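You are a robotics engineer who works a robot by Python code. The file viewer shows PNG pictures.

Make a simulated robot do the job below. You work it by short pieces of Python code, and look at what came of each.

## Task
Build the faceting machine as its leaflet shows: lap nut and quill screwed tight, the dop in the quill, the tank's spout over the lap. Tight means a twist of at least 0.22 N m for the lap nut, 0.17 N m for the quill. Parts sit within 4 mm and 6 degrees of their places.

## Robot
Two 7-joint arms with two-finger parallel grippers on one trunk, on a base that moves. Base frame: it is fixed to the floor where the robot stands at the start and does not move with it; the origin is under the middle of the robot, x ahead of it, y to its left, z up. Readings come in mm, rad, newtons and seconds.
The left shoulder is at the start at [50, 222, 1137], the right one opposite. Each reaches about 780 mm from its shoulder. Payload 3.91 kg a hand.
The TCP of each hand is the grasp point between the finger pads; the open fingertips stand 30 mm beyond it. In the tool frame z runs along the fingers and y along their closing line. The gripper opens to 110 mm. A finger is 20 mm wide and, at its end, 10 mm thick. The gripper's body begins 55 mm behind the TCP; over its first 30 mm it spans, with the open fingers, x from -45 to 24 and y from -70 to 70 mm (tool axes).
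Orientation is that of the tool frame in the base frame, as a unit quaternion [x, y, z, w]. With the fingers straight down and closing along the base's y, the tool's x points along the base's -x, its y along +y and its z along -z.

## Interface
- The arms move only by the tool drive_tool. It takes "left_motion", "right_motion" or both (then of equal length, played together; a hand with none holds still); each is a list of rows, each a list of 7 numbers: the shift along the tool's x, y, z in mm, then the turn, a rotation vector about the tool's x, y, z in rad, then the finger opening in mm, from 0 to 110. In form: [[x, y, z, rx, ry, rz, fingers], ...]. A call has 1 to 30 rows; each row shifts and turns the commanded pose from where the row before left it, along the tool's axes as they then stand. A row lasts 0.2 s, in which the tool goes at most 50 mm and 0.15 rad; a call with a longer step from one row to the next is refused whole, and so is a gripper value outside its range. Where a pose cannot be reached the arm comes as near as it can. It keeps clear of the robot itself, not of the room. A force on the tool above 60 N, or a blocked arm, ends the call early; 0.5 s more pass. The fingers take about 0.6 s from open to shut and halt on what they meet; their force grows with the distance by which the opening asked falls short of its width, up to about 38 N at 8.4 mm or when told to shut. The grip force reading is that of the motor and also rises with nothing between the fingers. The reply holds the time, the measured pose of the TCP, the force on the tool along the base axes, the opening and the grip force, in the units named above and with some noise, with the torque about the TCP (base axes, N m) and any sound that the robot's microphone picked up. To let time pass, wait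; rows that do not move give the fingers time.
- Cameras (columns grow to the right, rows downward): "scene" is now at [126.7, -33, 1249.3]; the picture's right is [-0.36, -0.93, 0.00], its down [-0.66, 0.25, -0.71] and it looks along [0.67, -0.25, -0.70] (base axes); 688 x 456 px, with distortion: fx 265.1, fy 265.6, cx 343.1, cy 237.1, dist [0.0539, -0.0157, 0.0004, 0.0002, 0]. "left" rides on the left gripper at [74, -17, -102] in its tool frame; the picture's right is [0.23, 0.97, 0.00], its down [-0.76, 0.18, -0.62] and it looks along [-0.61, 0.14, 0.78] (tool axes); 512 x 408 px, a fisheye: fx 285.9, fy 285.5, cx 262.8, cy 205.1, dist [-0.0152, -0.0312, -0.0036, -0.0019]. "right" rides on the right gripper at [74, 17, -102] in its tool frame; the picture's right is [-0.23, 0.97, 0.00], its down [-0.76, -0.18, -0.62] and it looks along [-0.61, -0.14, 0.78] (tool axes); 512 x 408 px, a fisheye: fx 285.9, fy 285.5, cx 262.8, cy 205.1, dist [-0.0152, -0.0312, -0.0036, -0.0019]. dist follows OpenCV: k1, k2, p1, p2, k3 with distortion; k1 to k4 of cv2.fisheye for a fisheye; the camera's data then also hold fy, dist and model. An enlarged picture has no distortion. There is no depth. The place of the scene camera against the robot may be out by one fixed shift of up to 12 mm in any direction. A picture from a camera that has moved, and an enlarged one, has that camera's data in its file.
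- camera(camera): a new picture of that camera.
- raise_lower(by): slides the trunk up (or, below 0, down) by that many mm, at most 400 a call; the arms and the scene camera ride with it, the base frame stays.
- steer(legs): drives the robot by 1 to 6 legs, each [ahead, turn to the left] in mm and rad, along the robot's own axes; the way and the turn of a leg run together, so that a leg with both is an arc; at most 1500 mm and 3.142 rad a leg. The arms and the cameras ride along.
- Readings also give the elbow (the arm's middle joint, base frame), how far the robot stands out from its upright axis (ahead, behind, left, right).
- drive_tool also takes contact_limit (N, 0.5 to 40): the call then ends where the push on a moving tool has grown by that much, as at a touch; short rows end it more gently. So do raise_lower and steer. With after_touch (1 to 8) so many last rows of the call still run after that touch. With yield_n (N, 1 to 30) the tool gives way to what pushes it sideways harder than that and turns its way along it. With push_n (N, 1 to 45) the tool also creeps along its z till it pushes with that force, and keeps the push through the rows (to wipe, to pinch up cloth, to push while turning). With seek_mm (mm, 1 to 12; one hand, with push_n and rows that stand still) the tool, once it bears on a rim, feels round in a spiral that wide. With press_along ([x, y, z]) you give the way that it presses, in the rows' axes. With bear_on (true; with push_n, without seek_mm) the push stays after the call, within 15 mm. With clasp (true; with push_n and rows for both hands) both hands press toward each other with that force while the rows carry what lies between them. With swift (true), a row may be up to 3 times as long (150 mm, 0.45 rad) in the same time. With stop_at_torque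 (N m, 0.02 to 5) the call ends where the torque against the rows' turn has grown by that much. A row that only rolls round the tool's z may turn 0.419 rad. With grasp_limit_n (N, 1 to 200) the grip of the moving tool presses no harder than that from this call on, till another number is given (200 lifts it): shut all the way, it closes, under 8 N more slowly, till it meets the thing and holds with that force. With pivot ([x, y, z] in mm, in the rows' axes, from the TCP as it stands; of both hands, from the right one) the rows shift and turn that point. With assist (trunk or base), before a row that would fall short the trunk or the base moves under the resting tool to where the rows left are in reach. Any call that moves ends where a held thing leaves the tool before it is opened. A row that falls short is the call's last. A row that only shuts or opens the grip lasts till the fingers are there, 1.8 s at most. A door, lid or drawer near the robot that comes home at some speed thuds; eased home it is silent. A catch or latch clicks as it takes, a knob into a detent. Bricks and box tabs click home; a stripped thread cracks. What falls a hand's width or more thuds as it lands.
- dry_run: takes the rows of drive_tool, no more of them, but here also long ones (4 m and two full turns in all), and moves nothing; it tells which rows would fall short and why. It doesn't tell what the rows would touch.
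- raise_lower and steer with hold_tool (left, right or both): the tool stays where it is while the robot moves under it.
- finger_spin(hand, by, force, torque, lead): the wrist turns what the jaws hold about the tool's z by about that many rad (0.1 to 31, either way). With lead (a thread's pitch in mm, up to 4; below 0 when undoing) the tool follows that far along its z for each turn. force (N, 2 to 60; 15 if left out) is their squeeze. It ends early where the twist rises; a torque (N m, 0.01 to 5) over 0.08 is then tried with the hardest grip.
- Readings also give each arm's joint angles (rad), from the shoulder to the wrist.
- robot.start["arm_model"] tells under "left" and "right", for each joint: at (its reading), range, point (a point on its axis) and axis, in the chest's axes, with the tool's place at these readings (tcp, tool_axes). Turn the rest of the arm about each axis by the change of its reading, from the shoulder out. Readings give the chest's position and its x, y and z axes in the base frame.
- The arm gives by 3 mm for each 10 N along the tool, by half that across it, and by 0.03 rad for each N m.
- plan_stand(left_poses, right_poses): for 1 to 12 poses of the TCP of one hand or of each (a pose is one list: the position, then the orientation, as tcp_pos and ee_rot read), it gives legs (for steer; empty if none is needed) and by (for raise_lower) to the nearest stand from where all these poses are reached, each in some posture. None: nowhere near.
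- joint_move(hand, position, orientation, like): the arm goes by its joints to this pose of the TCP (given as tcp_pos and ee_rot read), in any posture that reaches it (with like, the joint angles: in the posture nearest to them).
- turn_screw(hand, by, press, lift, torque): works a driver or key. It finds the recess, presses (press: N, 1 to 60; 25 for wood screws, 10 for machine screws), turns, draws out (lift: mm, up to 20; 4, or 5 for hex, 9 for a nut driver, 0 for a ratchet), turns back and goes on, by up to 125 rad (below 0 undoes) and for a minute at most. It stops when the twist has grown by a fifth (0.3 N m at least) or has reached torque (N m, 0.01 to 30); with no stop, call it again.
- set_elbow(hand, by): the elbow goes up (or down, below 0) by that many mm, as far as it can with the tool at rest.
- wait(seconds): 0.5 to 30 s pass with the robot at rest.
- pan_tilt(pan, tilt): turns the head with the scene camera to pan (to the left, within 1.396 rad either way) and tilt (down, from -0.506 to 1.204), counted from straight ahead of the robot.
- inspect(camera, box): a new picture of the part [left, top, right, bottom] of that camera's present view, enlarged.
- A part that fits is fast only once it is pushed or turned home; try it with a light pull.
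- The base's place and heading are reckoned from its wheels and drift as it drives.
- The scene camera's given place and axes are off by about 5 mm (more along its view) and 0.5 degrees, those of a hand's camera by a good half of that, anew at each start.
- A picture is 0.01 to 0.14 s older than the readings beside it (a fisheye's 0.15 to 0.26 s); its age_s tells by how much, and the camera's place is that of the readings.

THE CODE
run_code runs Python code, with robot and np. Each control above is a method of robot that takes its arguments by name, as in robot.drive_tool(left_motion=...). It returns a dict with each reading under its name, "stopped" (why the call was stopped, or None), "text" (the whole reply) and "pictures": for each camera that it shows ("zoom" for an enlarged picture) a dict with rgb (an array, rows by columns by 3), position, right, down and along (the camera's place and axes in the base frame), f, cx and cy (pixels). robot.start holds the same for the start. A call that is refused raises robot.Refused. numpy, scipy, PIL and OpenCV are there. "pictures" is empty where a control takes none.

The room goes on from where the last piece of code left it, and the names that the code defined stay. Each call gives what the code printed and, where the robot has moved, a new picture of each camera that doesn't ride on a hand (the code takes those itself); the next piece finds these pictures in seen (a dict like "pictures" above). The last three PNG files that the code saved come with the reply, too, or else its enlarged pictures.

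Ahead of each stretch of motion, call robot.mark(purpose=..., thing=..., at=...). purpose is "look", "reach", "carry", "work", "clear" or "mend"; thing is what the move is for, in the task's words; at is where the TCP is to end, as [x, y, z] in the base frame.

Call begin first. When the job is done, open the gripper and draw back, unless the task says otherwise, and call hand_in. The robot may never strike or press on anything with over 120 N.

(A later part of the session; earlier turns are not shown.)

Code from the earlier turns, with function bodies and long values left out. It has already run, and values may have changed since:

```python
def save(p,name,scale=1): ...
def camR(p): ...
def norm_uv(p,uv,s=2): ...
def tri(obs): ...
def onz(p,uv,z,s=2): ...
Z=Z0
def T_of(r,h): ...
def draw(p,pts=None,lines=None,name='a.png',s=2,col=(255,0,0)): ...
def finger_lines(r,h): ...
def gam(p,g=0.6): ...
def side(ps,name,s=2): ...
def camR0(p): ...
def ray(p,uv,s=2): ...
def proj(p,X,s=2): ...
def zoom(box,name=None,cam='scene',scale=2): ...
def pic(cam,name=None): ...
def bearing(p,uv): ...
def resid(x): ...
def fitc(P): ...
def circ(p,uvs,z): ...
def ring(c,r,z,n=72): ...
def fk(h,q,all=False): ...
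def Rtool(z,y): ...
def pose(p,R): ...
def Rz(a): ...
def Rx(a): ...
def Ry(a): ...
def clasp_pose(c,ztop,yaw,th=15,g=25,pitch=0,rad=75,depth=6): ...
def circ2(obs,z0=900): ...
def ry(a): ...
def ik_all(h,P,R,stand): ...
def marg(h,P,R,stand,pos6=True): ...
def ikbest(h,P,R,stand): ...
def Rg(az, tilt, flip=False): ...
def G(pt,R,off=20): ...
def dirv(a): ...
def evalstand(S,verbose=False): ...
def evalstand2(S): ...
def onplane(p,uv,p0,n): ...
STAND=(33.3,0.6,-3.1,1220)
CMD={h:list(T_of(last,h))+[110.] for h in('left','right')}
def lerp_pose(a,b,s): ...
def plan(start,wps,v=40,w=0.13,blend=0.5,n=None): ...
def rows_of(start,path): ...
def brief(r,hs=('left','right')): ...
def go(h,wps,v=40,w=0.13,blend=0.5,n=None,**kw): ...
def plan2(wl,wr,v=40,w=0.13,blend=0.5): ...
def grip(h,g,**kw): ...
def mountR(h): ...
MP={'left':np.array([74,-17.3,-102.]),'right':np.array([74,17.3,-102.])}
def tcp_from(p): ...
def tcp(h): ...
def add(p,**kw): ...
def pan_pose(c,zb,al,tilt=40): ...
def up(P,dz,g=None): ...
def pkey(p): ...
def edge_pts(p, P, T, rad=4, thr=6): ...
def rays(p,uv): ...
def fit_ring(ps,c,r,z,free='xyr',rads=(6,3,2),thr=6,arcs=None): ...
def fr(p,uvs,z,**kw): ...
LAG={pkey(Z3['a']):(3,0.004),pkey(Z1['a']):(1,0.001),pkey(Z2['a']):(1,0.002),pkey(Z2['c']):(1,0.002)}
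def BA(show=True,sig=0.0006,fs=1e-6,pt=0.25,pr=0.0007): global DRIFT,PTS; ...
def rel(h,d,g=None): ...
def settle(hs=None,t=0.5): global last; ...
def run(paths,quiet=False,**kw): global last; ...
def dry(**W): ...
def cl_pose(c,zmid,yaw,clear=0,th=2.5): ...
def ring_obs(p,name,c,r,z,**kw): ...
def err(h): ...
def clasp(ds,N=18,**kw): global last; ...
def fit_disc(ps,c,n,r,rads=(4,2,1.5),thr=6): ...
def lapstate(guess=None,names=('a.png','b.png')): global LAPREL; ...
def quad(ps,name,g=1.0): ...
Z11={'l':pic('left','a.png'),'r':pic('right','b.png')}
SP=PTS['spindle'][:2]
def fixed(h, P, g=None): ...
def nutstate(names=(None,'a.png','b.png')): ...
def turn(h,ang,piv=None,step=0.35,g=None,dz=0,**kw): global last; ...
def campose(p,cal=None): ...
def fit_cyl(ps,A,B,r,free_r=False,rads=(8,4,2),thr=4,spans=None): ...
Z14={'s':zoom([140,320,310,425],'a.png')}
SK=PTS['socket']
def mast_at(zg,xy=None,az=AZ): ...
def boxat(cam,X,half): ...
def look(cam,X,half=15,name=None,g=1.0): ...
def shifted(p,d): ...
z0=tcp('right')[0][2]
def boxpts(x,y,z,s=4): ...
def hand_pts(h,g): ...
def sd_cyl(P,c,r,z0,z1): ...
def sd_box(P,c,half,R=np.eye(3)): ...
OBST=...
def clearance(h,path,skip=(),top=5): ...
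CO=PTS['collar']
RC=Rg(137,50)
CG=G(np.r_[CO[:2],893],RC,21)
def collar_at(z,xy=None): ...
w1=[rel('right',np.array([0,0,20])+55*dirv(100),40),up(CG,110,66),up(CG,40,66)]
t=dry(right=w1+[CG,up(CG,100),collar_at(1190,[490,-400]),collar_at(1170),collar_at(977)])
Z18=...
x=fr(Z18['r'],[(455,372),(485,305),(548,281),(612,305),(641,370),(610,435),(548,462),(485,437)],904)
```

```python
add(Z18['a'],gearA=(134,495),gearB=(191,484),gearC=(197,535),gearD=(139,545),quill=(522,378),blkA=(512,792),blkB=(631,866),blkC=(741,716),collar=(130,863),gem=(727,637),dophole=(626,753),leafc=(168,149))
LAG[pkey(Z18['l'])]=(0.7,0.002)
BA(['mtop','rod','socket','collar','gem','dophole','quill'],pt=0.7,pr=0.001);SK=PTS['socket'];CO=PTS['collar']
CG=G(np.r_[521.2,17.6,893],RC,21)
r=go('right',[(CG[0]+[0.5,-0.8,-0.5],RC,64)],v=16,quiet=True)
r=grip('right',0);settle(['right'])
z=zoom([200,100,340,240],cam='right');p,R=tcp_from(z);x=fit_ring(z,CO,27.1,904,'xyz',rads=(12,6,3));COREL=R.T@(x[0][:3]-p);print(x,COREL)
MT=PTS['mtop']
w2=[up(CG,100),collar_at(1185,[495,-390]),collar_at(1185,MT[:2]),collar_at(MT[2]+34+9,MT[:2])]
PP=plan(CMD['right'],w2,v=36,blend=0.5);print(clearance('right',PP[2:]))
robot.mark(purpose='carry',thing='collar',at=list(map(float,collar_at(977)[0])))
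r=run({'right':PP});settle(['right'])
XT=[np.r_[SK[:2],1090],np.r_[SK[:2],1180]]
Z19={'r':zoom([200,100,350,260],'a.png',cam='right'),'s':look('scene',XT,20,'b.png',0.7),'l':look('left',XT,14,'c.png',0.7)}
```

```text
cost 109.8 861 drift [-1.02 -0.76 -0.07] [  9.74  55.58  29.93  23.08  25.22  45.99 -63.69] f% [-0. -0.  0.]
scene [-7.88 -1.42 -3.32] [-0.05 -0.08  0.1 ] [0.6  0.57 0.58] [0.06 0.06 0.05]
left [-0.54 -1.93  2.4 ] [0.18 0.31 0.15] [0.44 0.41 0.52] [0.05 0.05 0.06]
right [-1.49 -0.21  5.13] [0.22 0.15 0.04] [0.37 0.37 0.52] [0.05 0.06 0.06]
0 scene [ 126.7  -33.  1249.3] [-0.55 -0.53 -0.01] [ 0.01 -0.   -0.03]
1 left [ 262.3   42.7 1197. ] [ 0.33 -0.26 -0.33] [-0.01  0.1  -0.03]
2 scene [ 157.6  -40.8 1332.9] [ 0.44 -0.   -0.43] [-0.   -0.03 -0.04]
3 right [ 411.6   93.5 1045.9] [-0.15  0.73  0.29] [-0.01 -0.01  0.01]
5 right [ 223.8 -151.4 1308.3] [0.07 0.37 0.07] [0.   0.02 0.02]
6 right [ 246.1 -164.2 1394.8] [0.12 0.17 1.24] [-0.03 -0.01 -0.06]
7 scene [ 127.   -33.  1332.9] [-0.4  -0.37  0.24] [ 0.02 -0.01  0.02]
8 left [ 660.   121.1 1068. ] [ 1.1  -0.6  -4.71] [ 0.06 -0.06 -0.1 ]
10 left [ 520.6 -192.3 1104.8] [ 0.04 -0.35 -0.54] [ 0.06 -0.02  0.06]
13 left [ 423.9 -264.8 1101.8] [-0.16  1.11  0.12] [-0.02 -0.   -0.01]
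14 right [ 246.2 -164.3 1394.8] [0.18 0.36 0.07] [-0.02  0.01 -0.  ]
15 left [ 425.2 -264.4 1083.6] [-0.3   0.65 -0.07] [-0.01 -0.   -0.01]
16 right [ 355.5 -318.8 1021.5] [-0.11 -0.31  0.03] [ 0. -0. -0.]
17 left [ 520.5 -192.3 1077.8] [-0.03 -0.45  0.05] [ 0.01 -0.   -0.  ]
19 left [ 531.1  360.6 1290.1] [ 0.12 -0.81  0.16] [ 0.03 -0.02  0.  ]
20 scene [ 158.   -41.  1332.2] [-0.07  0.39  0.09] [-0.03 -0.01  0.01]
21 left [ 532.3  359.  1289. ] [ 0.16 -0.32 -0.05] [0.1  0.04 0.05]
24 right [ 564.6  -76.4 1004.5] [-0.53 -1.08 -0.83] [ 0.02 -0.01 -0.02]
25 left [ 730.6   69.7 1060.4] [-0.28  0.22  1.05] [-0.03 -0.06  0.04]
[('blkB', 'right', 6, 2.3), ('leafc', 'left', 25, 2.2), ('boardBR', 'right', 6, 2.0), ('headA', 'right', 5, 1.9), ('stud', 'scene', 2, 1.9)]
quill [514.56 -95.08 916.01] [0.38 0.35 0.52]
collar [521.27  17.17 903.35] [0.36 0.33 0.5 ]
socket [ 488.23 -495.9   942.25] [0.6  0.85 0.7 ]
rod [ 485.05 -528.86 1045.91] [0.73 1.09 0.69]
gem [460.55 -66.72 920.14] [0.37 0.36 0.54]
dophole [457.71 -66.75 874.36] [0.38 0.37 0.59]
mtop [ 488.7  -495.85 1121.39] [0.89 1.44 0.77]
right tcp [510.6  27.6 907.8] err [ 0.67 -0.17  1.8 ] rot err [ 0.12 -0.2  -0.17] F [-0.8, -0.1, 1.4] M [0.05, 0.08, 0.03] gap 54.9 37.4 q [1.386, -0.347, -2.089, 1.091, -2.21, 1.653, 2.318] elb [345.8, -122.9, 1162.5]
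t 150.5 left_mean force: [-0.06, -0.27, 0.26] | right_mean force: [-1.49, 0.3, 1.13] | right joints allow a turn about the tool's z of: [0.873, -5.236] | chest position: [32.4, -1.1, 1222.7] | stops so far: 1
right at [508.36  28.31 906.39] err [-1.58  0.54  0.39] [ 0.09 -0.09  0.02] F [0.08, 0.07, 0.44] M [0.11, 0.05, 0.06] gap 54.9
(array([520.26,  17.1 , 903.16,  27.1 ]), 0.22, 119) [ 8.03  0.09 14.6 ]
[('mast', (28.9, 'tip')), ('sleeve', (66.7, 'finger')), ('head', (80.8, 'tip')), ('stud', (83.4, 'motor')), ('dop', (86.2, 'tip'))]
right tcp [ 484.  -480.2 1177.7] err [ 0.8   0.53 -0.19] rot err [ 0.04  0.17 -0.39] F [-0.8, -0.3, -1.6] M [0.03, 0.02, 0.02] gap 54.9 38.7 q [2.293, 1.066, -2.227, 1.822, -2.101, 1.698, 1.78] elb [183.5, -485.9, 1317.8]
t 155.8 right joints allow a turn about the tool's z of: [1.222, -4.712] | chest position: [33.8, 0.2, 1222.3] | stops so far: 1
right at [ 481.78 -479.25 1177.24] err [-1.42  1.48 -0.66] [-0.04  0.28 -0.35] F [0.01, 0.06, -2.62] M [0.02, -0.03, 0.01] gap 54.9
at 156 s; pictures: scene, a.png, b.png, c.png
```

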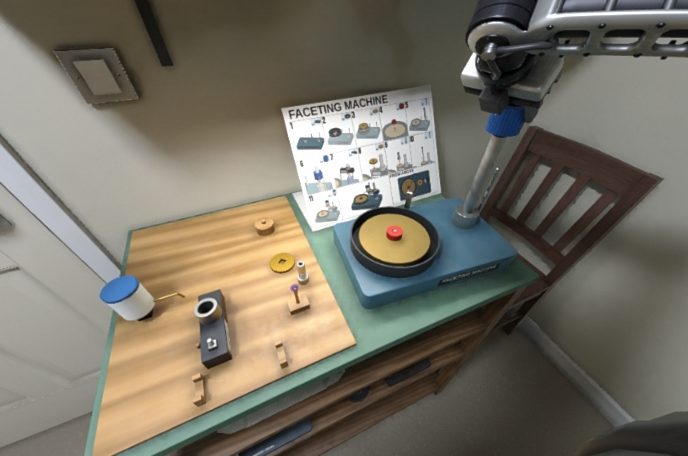

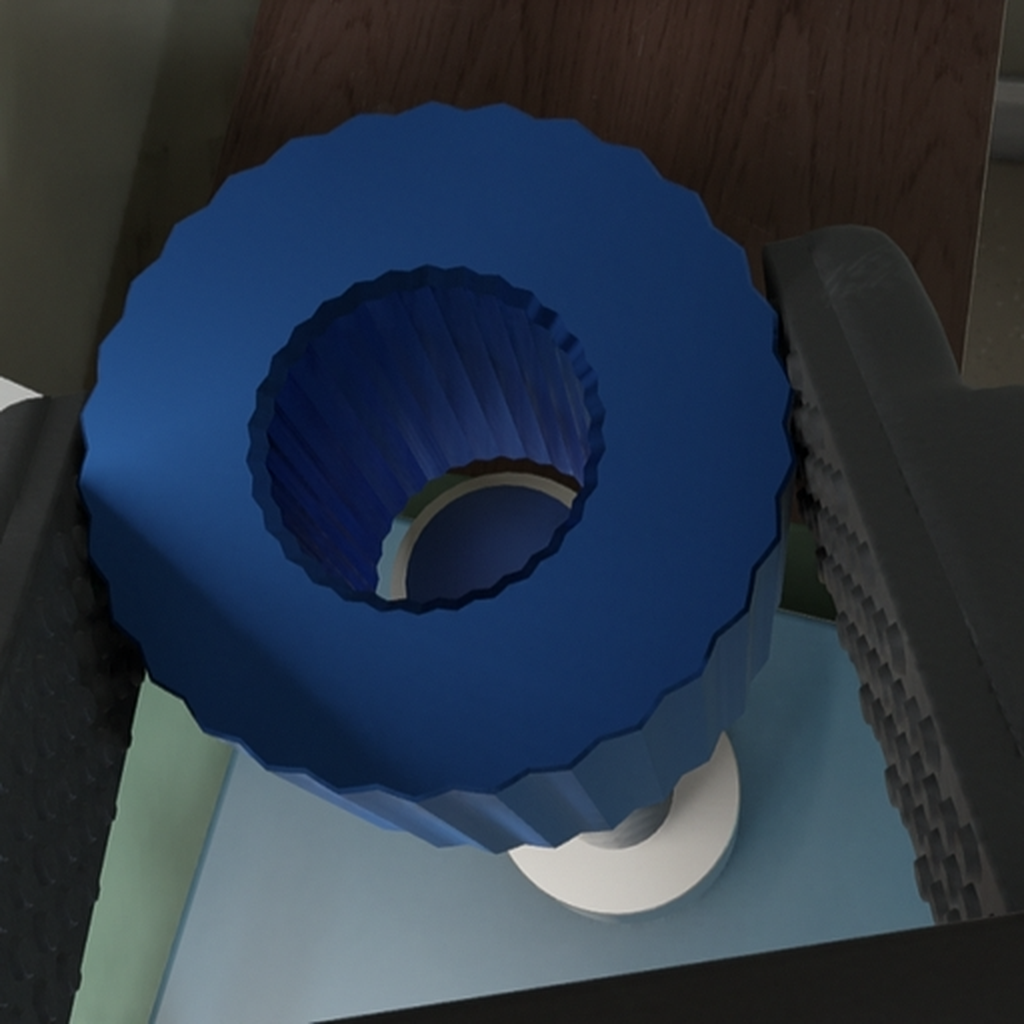

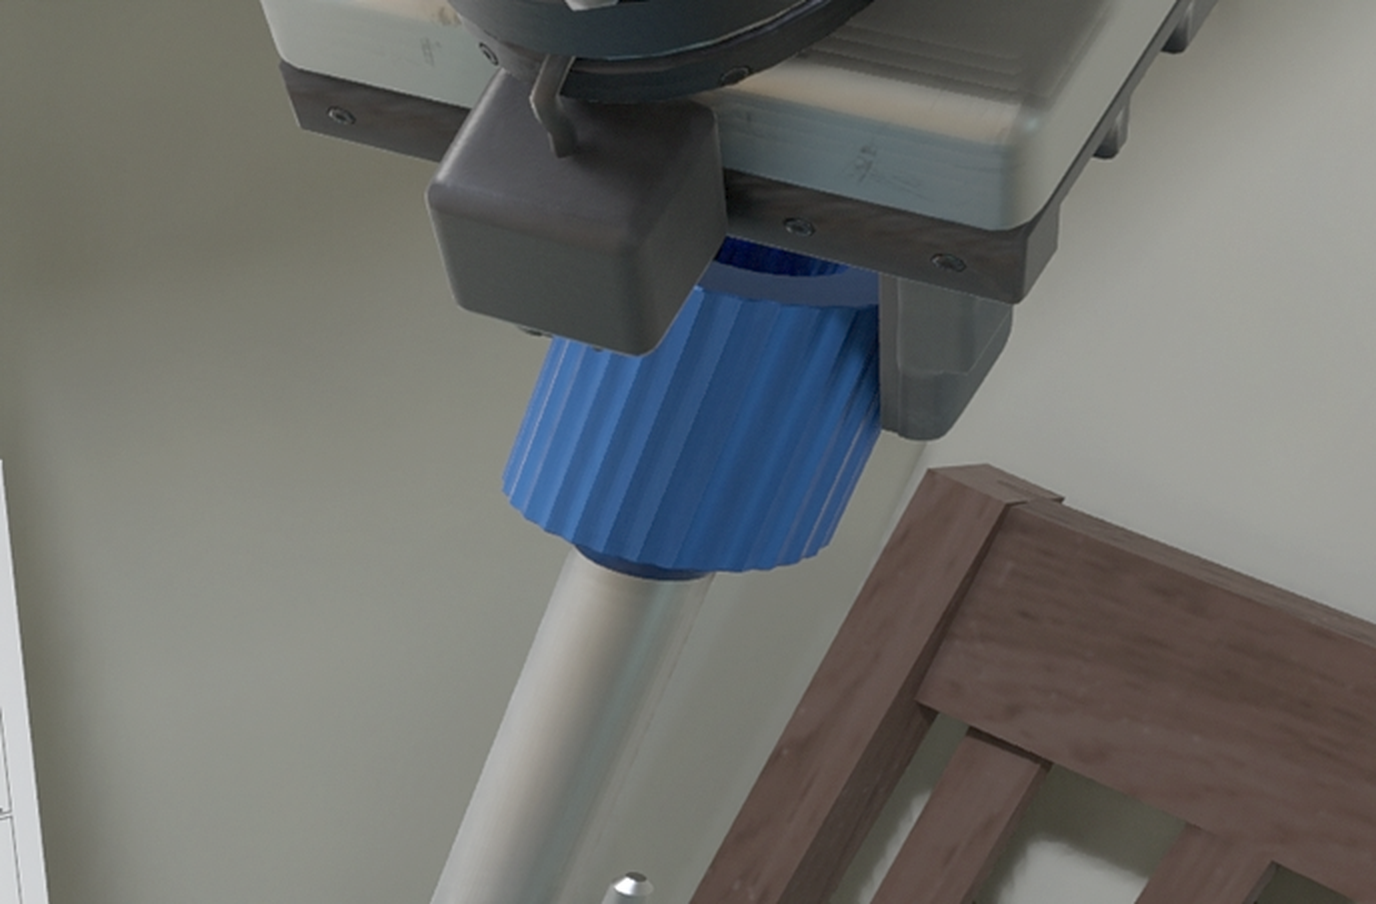

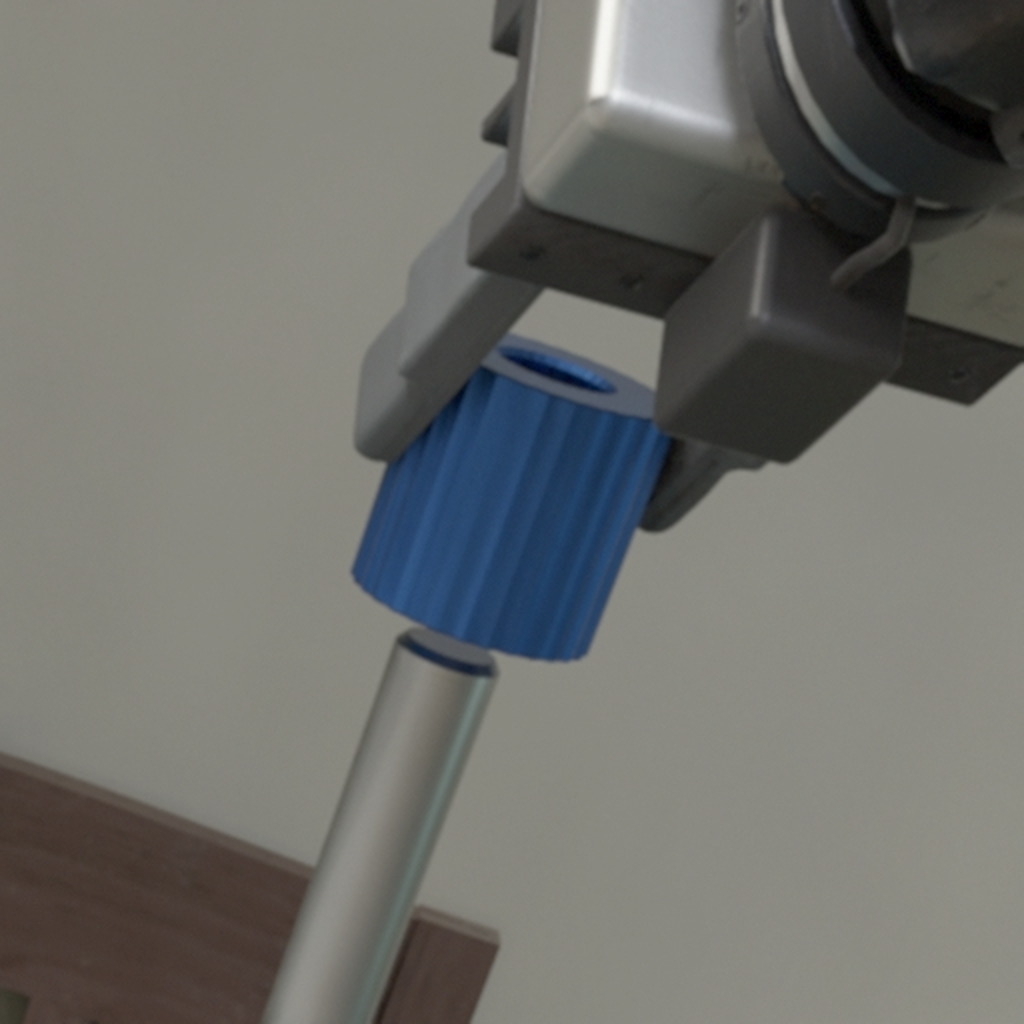

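```python
p,R=tcp_from(Z19['r']);c=p+R@COREL
x=fit_ring(Z19['r'],c,27.1,c[2],'xyz',rads=(10,5,3));print('collar top',x)
print('mast top',circ(Z19['r'],[(392,595),(400,545),(435,497),(490,473),(540,476),(578,493)],1119.4),circ(Z19['r'],[(406,595),(413,550),(445,508),(495,486),(540,488),(570,504)],1121.4))
print(fit_ring(Z19['r'],MT,12.5,1119.4,'xy',arcs=[(-100,10)],rads=(4,2,2)))
print('bore bottom',circ(Z19['r'],[(376,585),(385,535),(420,487),(470,463),(515,458),(560,470)],x[0][2]-44))
print('socket',fit_ring(Z19['r'],SK,25.6,942.3,'xy',arcs=[(50,210)]))
A_=[gam(Z19['s'],0.7),gam(Z19['l'],0.7)]
print(fit_cyl(A_,np.r_[MT[:2],1060],np.r_[MT[:2],1115],12.5,thr=2));print(fit_cyl(A_,np.r_[c[:2],1132],np.r_[c[:2],1150],27.3,thr=3))
```

```text
collar top (array([ 486.85, -494.39, 1174.69,   27.1 ]), 0.2, 112)
mast top (array([ 488.12, -496.9 ]), np.float64(12.35), 0.05) (array([ 487.56, -496.33]), np.float64(10.86), 0.04)
(array([ 488.07, -496.66, 1119.4 ,   12.5 ]), 0.02, 37)
bore bottom (array([ 486.96, -494.71]), np.float64(12.55), 0.08)
socket (array([ 487.45, -497.  ,  942.3 ,   25.6 ]), 0.04, 54)
(array([ 488.87, -495.8 , 1060.  ]), array([ 489.1 , -496.35, 1115.  ]), 12.5, 0.07, 161)
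(array([ 488.17, -498.39, 1131.9 ]), array([ 487.25, -497.2 , 1150.03]), 27.3, 0.1, 122)
at 156 s; pictures: none, as the robot has not moved
```

```python
z0=tcp('right')[0][2]
p0,R0_,g0=CMD['right']
path=[(p0+[1.1,-2.0,-2],R0_,0),(p0+[1.1,-2.0,-4],R0_,0)]+[(p0+[1.1,-2.0,-4-3*i],R0_,0) for i in range(1,6)]+[(p0+[1.1-0.5*i/20,-2.0,-19-i*8.65],R0_,0) for i in range(1,21)]
r=run({'right':path},contact_limit=14)
settle(['right']);print('sunk',z0-tcp('right')[0][2])
XX=[np.r_[SK[:2],930],np.r_[SK[:2],1030]]
Z20={'r':pic('right','a.png'),'s':look('scene',XX,16,'b.png',0.7),'l':look('left',XX,12,'c.png',0.7)}
```

```text
right tcp [ 483.4 -481.8  990.6] err [-0.4   0.93  4.71] rot err [-0.01  0.01 -0.51] F [-1.8, 0.8, 8.8] M [0.17, 0.14, 0.06] gap 54.9 37.8 q [1.738, 1.061, -2.161, 1.78, -2.405, 1.494, 2.098] elb [213.2, -484.1, 1239.4]
t 165.0 right joints allow a turn about the tool's z of: [1.047, -5.236] | chest position: [31.8, 0.4, 1222.8] | stops so far: 1
right at [ 483.12 -481.3   990.24] err [-0.68  1.44  4.35] [-0.02  0.03 -0.3 ] F [-1.01, -0.18, 8.64] M [0.12, 0.07, 0.04] gap 54.9
sunk 186.99418283873501
at 166 s; pictures: scene, a.png, b.png, c.png
```

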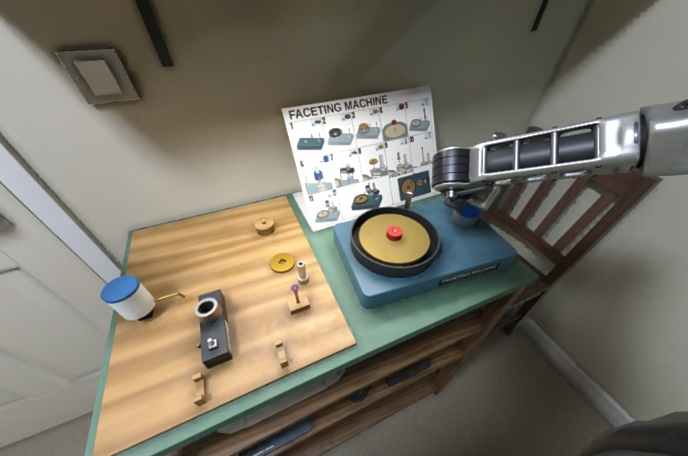

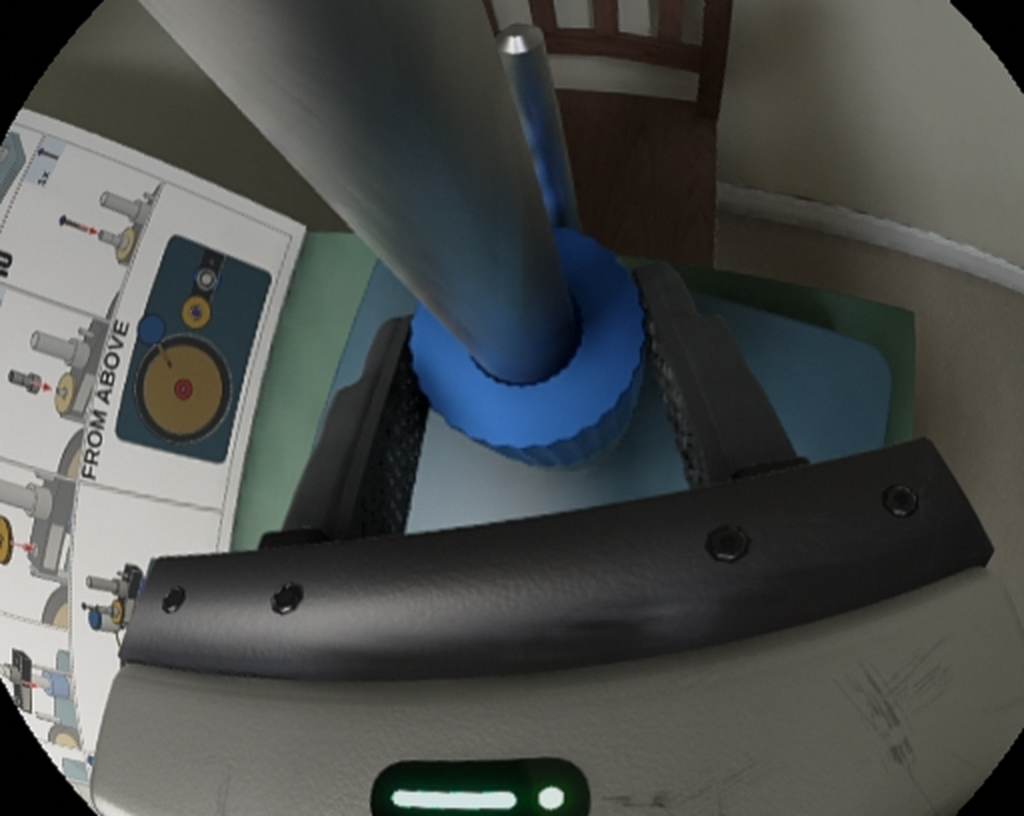

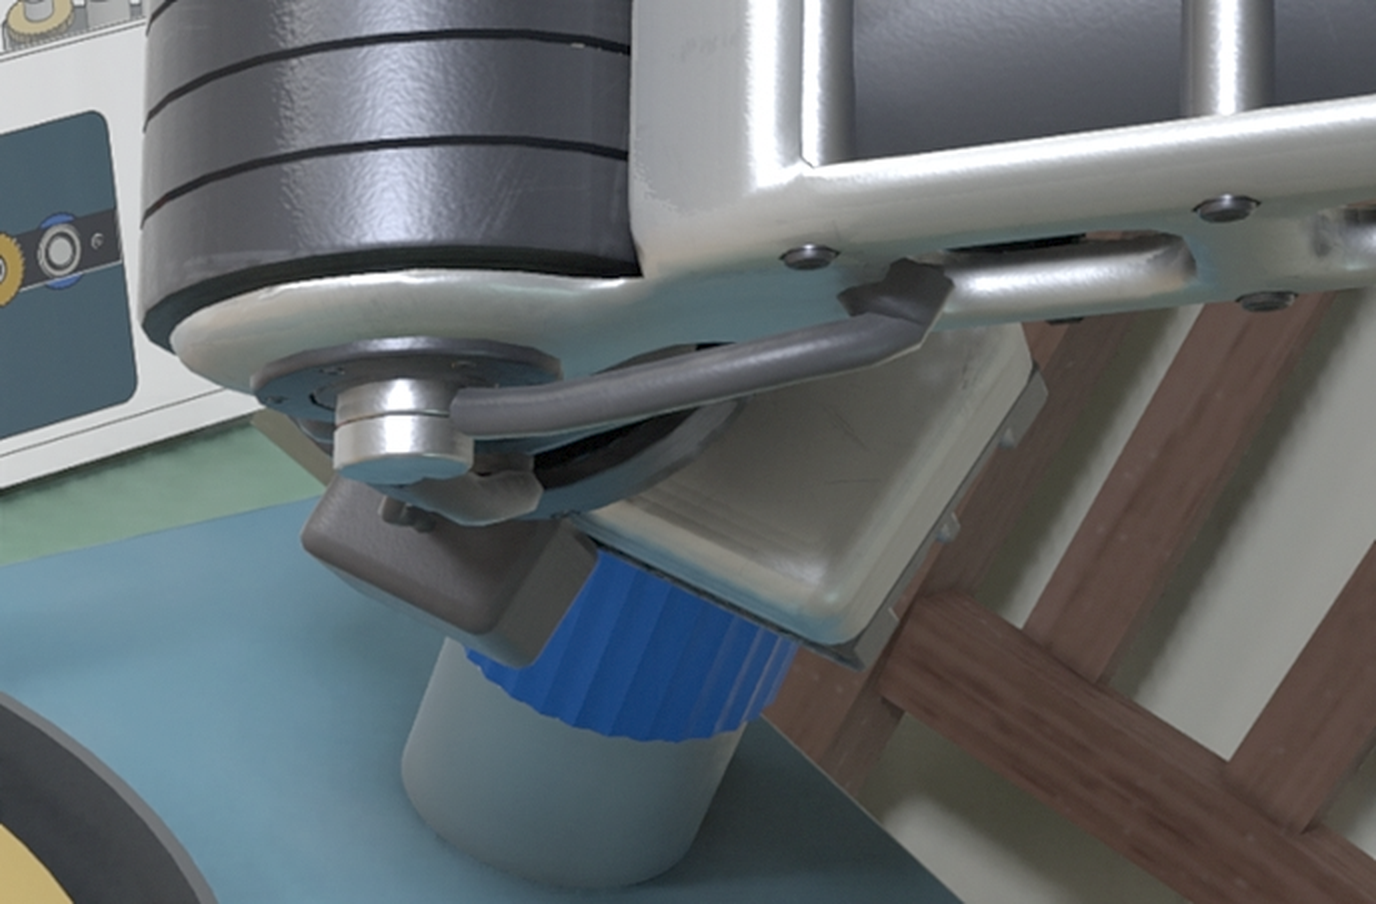

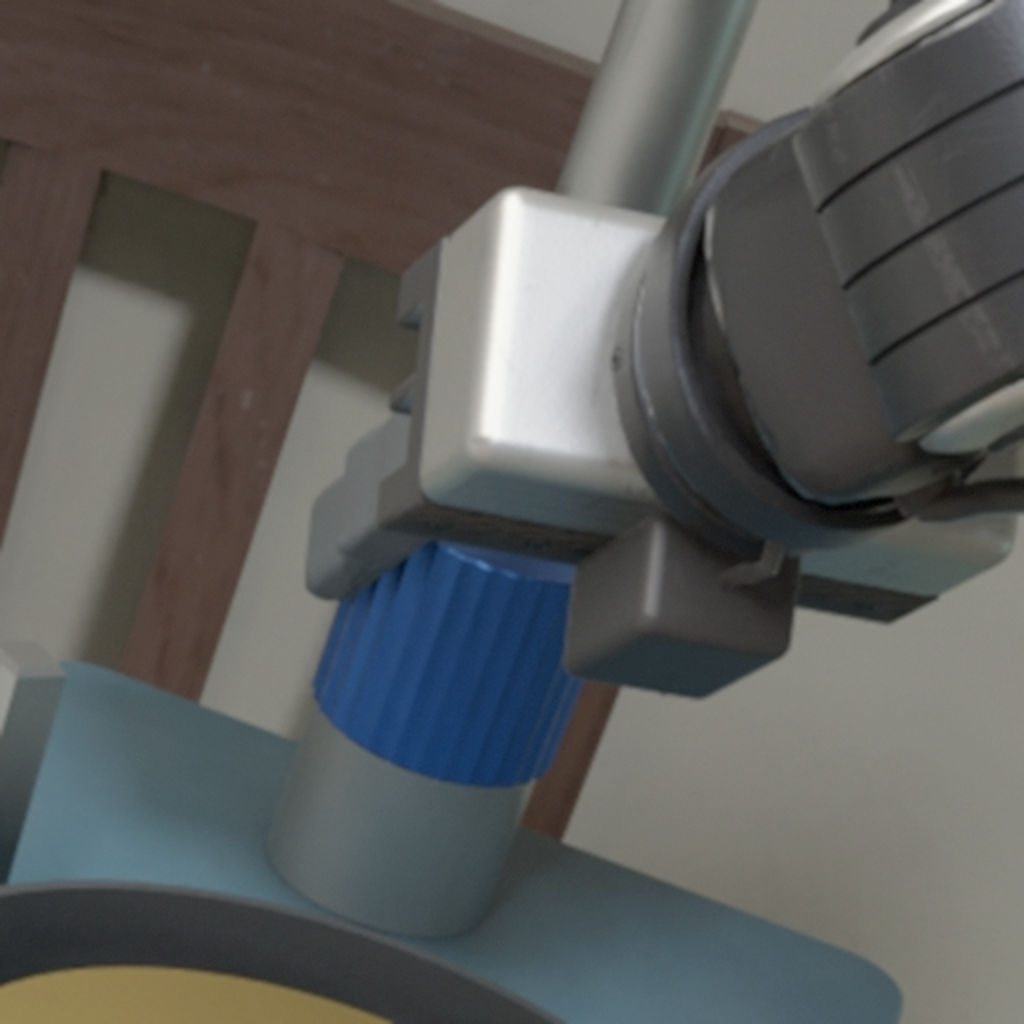

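```python
z=zoom([235,0,285,50],'a.png',cam='right');Z20['z']=z
p,R=tcp_from(z);cc=p+R@COREL;rt=onz(Z20['r'],(520,31),cc[2]-986.5+1046);print(cc,rt,np.degrees(np.arctan2(*(rt-cc)[1::-1])),np.linalg.norm((rt-cc)[:2]))
print('spindle dir',np.degrees(np.arctan2(*(PTS['spindle']-SK)[1::-1])))
pin=tri([(Z11['a'],(434,411)),(Z14['s'],(459,227)),(Z['l2'],(755,477))]);print('pin',pin)
OBST['pin']=lambda P:sd_cyl(P,pin[0],4,859,pin[0][2])
OBST['collar']=lambda P:sd_cyl(P,SK,27.5,942,987)
for k in ('headA','headB','headC','headD','sleeve','stud'): print(k,PTS[k])
HT=42;RH=Rg(180,HT);HS=np.array([489,87.4]);HG=G([469,87.4,877.5],RH,20)
def head_at(zb,xy,az): return G(np.r_[xy,zb+18.5]+20*dirv(az),Rg(az,HT),20)
print(clearance('right',[HG+(50,)]),clearance('right',[head_at(z,SK[:2],84.3)+(50,) for z in (986.5,1020)]))
w1=[rel('right',np.array([0,0,35])+60*dirv(110),66),up(HG,120,50),up(HG,45,50)]
w2=[up(HG,100),head_at(1150,[490,-300],110),head_at(1150,SK[:2],84.3),head_at(1130,SK[:2],84.3)]
print(dry(right=w1+[HG]+w2+[head_at(986,SK[:2],84.3)]))
```

```text
[ 488.54 -496.71  987.01] [ 484.64 -528.66 1046.51] -96.95975361980577 32.18259573842922
spindle dir 88.70775316600941
pin (array([453.24, 117.84, 869.19]), array([0.86, 0.33, 0.57]))
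headA [406.99  67.95 887.37]
headB [407.04 107.41 887.67]
headC [542.83  67.54 887.03]
headD [543.22 107.22 886.98]
sleeve [488.96  87.35 915.27]
stud [426.93  87.61 909.19]
[('board', (4.1, 'tip')), ('pin', (4.3, 'tip')), ('head', (5.0, 'tip')), ('sleeve', (9.4, 'tip')), ('stud', (19.5, 'body'))] [('collar', (6.3, 'tip')), ('mast', (13.2, 'tip')), ('rod', (42.3, 'tip')), ('socket', (48.3, 'tip')), ('post', (72.4, 'body'))]
every row is in reach
at 166 s; pictures: scene, a.png
```

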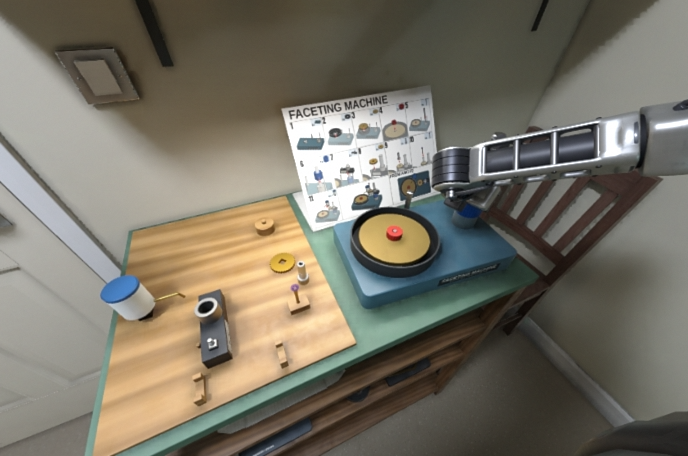

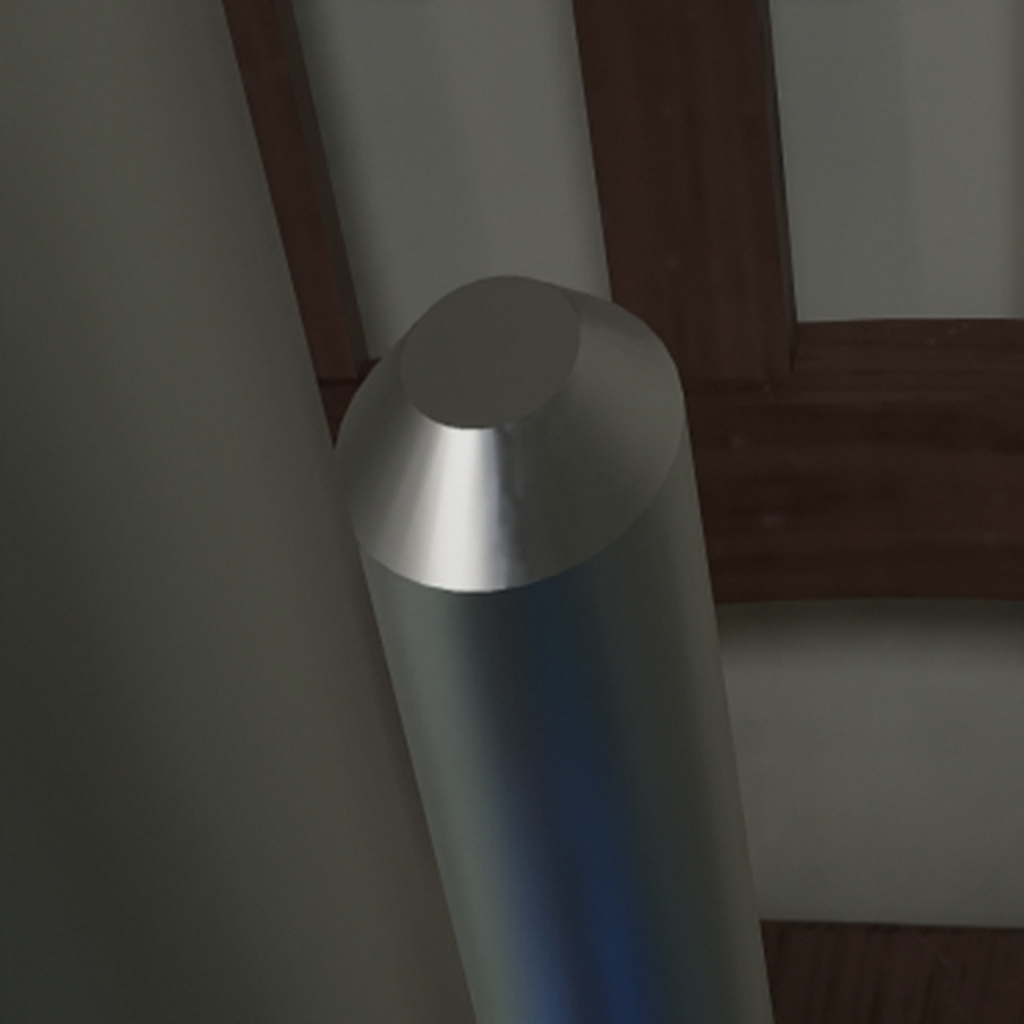

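```python
robot.mark(purpose='clear',thing='collar',at=list(map(float,w1[0][0])))
p0,R0_,_=CMD['right']
run({'right':[(p0+[0,0,3.5],R0_,0),(p0+[0,0,3.5],R0_,66)]},quiet=True)
PP=plan(CMD['right'],w1,blend=0.5);print(clearance('right',PP))
robot.mark(purpose='reach',thing='head',at=list(map(float,HG[0])))
r=run({'right':PP});settle(['right'])
Z21={'r':pic('right','a.png'),'z':zoom([170,50,380,260],'b.png',cam='right')}
x=fit_ring(Z21['z'],HS,18.8,915.5,rads=(10,5,3));print(x)
```

```text
[('collar', (5.1, 'tip')), ('sleeve', (8.1, 'tip')), ('mast', (20.1, 'tip')), ('head', (21.0, 'tip')), ('socket', (27.7, 'tip'))]
right tcp [456.3  85.1 937.7] err [ 0.68 -2.3   0.34] rot err [ 0.19 -0.09 -0.17] F [0.9, 0.0, 0.6] M [0.0, -0.01, 0.02] gap 50.1 0.0 q [1.517, -0.159, -1.993, 1.641, -2.389, 1.4, 1.997] elb [362.3, -173.0, 1195.4]
t 170.4 right joints allow a turn about the tool's z of: [1.396, -5.236] | chest position: [32.2, -0.5, 1219.8] | stops so far: 1
right at [455.71  86.14 937.61] err [ 0.09 -1.26  0.25] [ 0.13  0.05 -0.18] F [0.12, 0.18, -0.48] M [0.02, 0.01, -0.01] gap 50.1
(array([488.73,  87.54, 915.5 ,  18.6 ]), 0.02, 120)
at 171 s; pictures: scene, a.png, b.png
```

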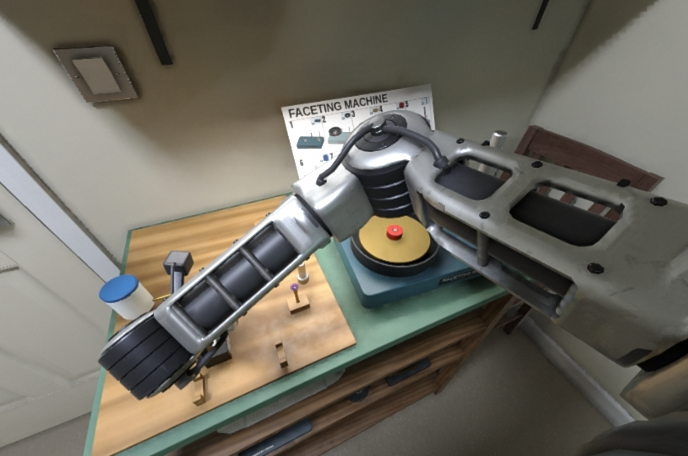

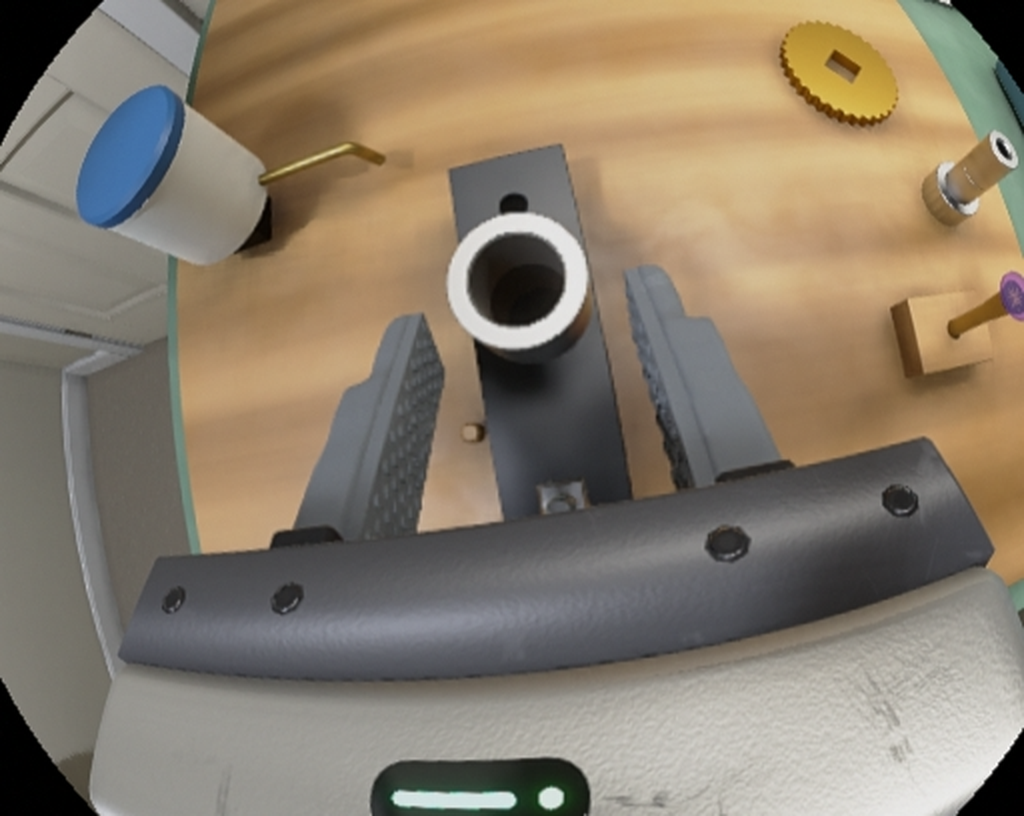

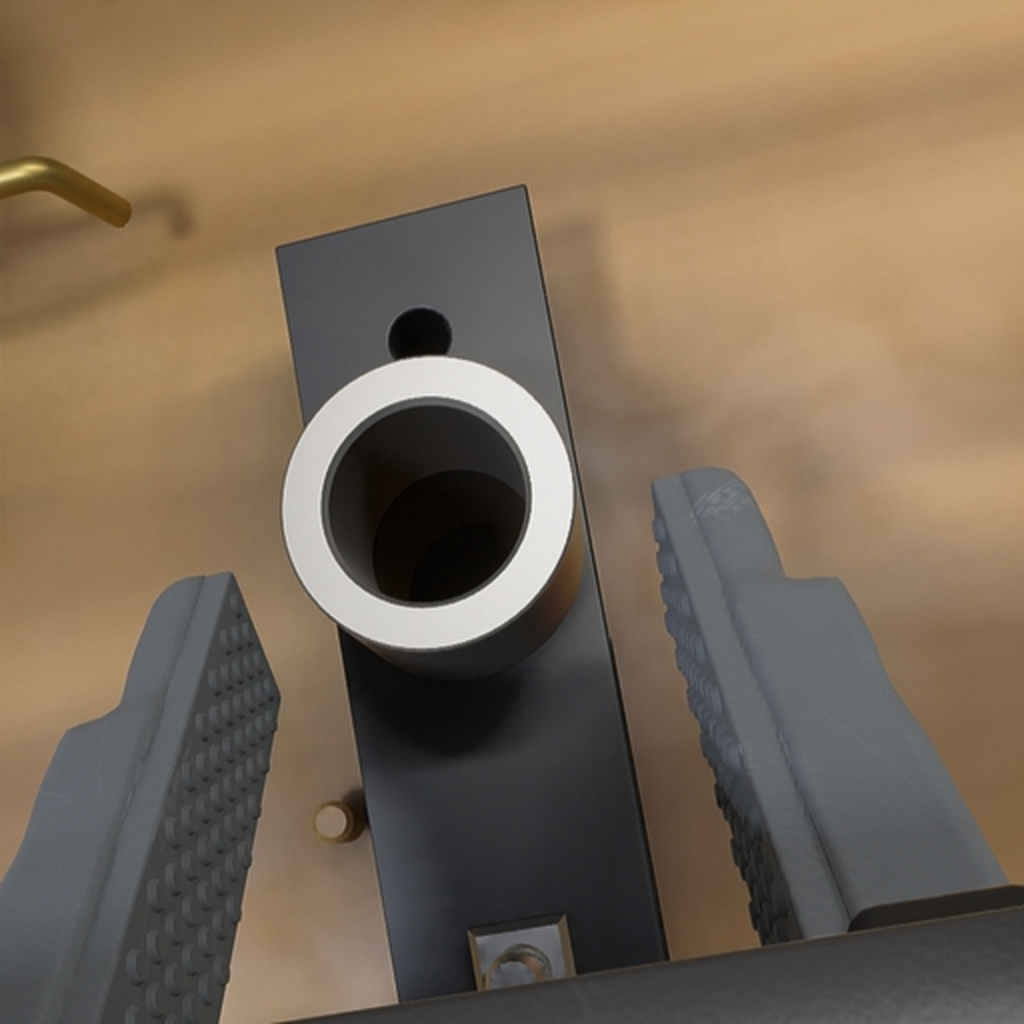

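```python
Z21['t']=zoom([30,35,200,140],cam='right');Z21['d']=zoom([435,120,512,200],cam='right')
print(fr(Z21['z'],[(387,340),(397,317),(420,307),(444,315),(452,337)],887.3,arcs=[(-90,90)]))
r=go('right',[(HG[0]+[0,1.0,0.3],RH,48)],v=18,quiet=True)
r=grip('right',0);settle(['right'])
z=zoom([170,50,380,260],cam='right');p,R=tcp_from(z);x=fit_ring(z,HS,18.6,915.5,'xyz',rads=(10,5,3));HREL=R.T@(x[0][:3]-p);print(x,HREL);Z21['g']=z
w2=[up(HG,100),head_at(1150,[490,-300],110),head_at(1152,MT[:2],84.0),head_at(1131,MT[:2],84.0)]
PP=plan(CMD['right'],w2,v=34,blend=0.5);print(len(PP),clearance('right',PP[2:]))
robot.mark(purpose='carry',thing='head',at=list(map(float,head_at(986.5,SK[:2],84)[0])))
r=run({'right':PP});settle(['right'])
XT=[np.r_[SK[:2],1080]+[0,80,0],np.r_[SK[:2],1190]+[0,-50,0]]
Z22={'r':zoom([170,50,380,260],'a.png',cam='right'),'s':look('scene',XT,10,'b.png',0.7),'l':look('left',XT,10,'c.png',0.7)}
p,R=tcp_from(Z22['r']);c=p+R@HREL;x=fit_ring(Z22['r'],c,18.6,c[2],'xyz',rads=(10,5,3));print(x,R.T@(x[0][:3]-p))
```

```text
(array([522.49,  87.28, 887.3 ,   4.93]), 0.03, 60)
right tcp [456.7  87.5 891.7] err [ 1.08 -0.9  -0.96] rot err [ 0.19 -0.09 -0.17] F [0.7, 0.0, -0.3] M [-0.02, -0.08, -0.06] gap 39.8 37.9 q [1.426, -0.195, -2.08, 1.548, -2.459, 1.339, 2.037] elb [357.2, -166.1, 1168.7]
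t 172.6 left_mean force: [0.01, 0.04, 0.15] | right_mean force: [-0.15, -0.33, -0.09] | right joints allow a turn about the tool's z of: [1.222, -5.236] | chest position: [32.8, 0.2, 1220.6] | stops so far: 1
right at [455.29  87.83 891.97] err [-0.32 -0.57 -0.7 ] [-0.01  0.05 -0.15] F [0.11, 0.35, -0.09] M [0.03, 0.03, -0.03] gap 39.8
(array([488.55,  87.72, 914.71,  18.6 ]), 0.02, 120) [39.94  0.03  5.32]
23 [('mast', (15.8, 'tip')), ('sleeve', (22.8, 'tip')), ('stud', (46.2, 'tip')), ('head', (50.7, 'tip')), ('pin', (72.6, 'tip'))]
right tcp [ 491.1 -464.1 1163.3] err [-1.09 -1.45 -1.06] rot err [ 0.1  -0.02 -0.16] F [0.0, 0.3, -4.3] M [0.07, -0.01, -0.03] gap 39.8 38.0 q [2.19, 0.831, -2.232, 1.494, -1.78, 1.824, 2.084] elb [241.1, -444.7, 1333.3]
t 178.2 right joints allow a turn about the tool's z of: [0.873, -5.061] | chest position: [33.2, -0.1, 1221.2] | stops so far: 1
right at [ 492.56 -461.73 1163.35] err [ 0.36  0.92 -1.02] [ 0.24 -0.09 -0.23] F [-0.14, 0.01, -4.6] M [0.07, -0.02, 0.01] gap 39.8
(array([ 488.7 , -494.07, 1187.3 ,   18.6 ]), 0.06, 120) [40.25  0.31  3.82]
at 179 s; pictures: scene, a.png, b.png, c.png
```

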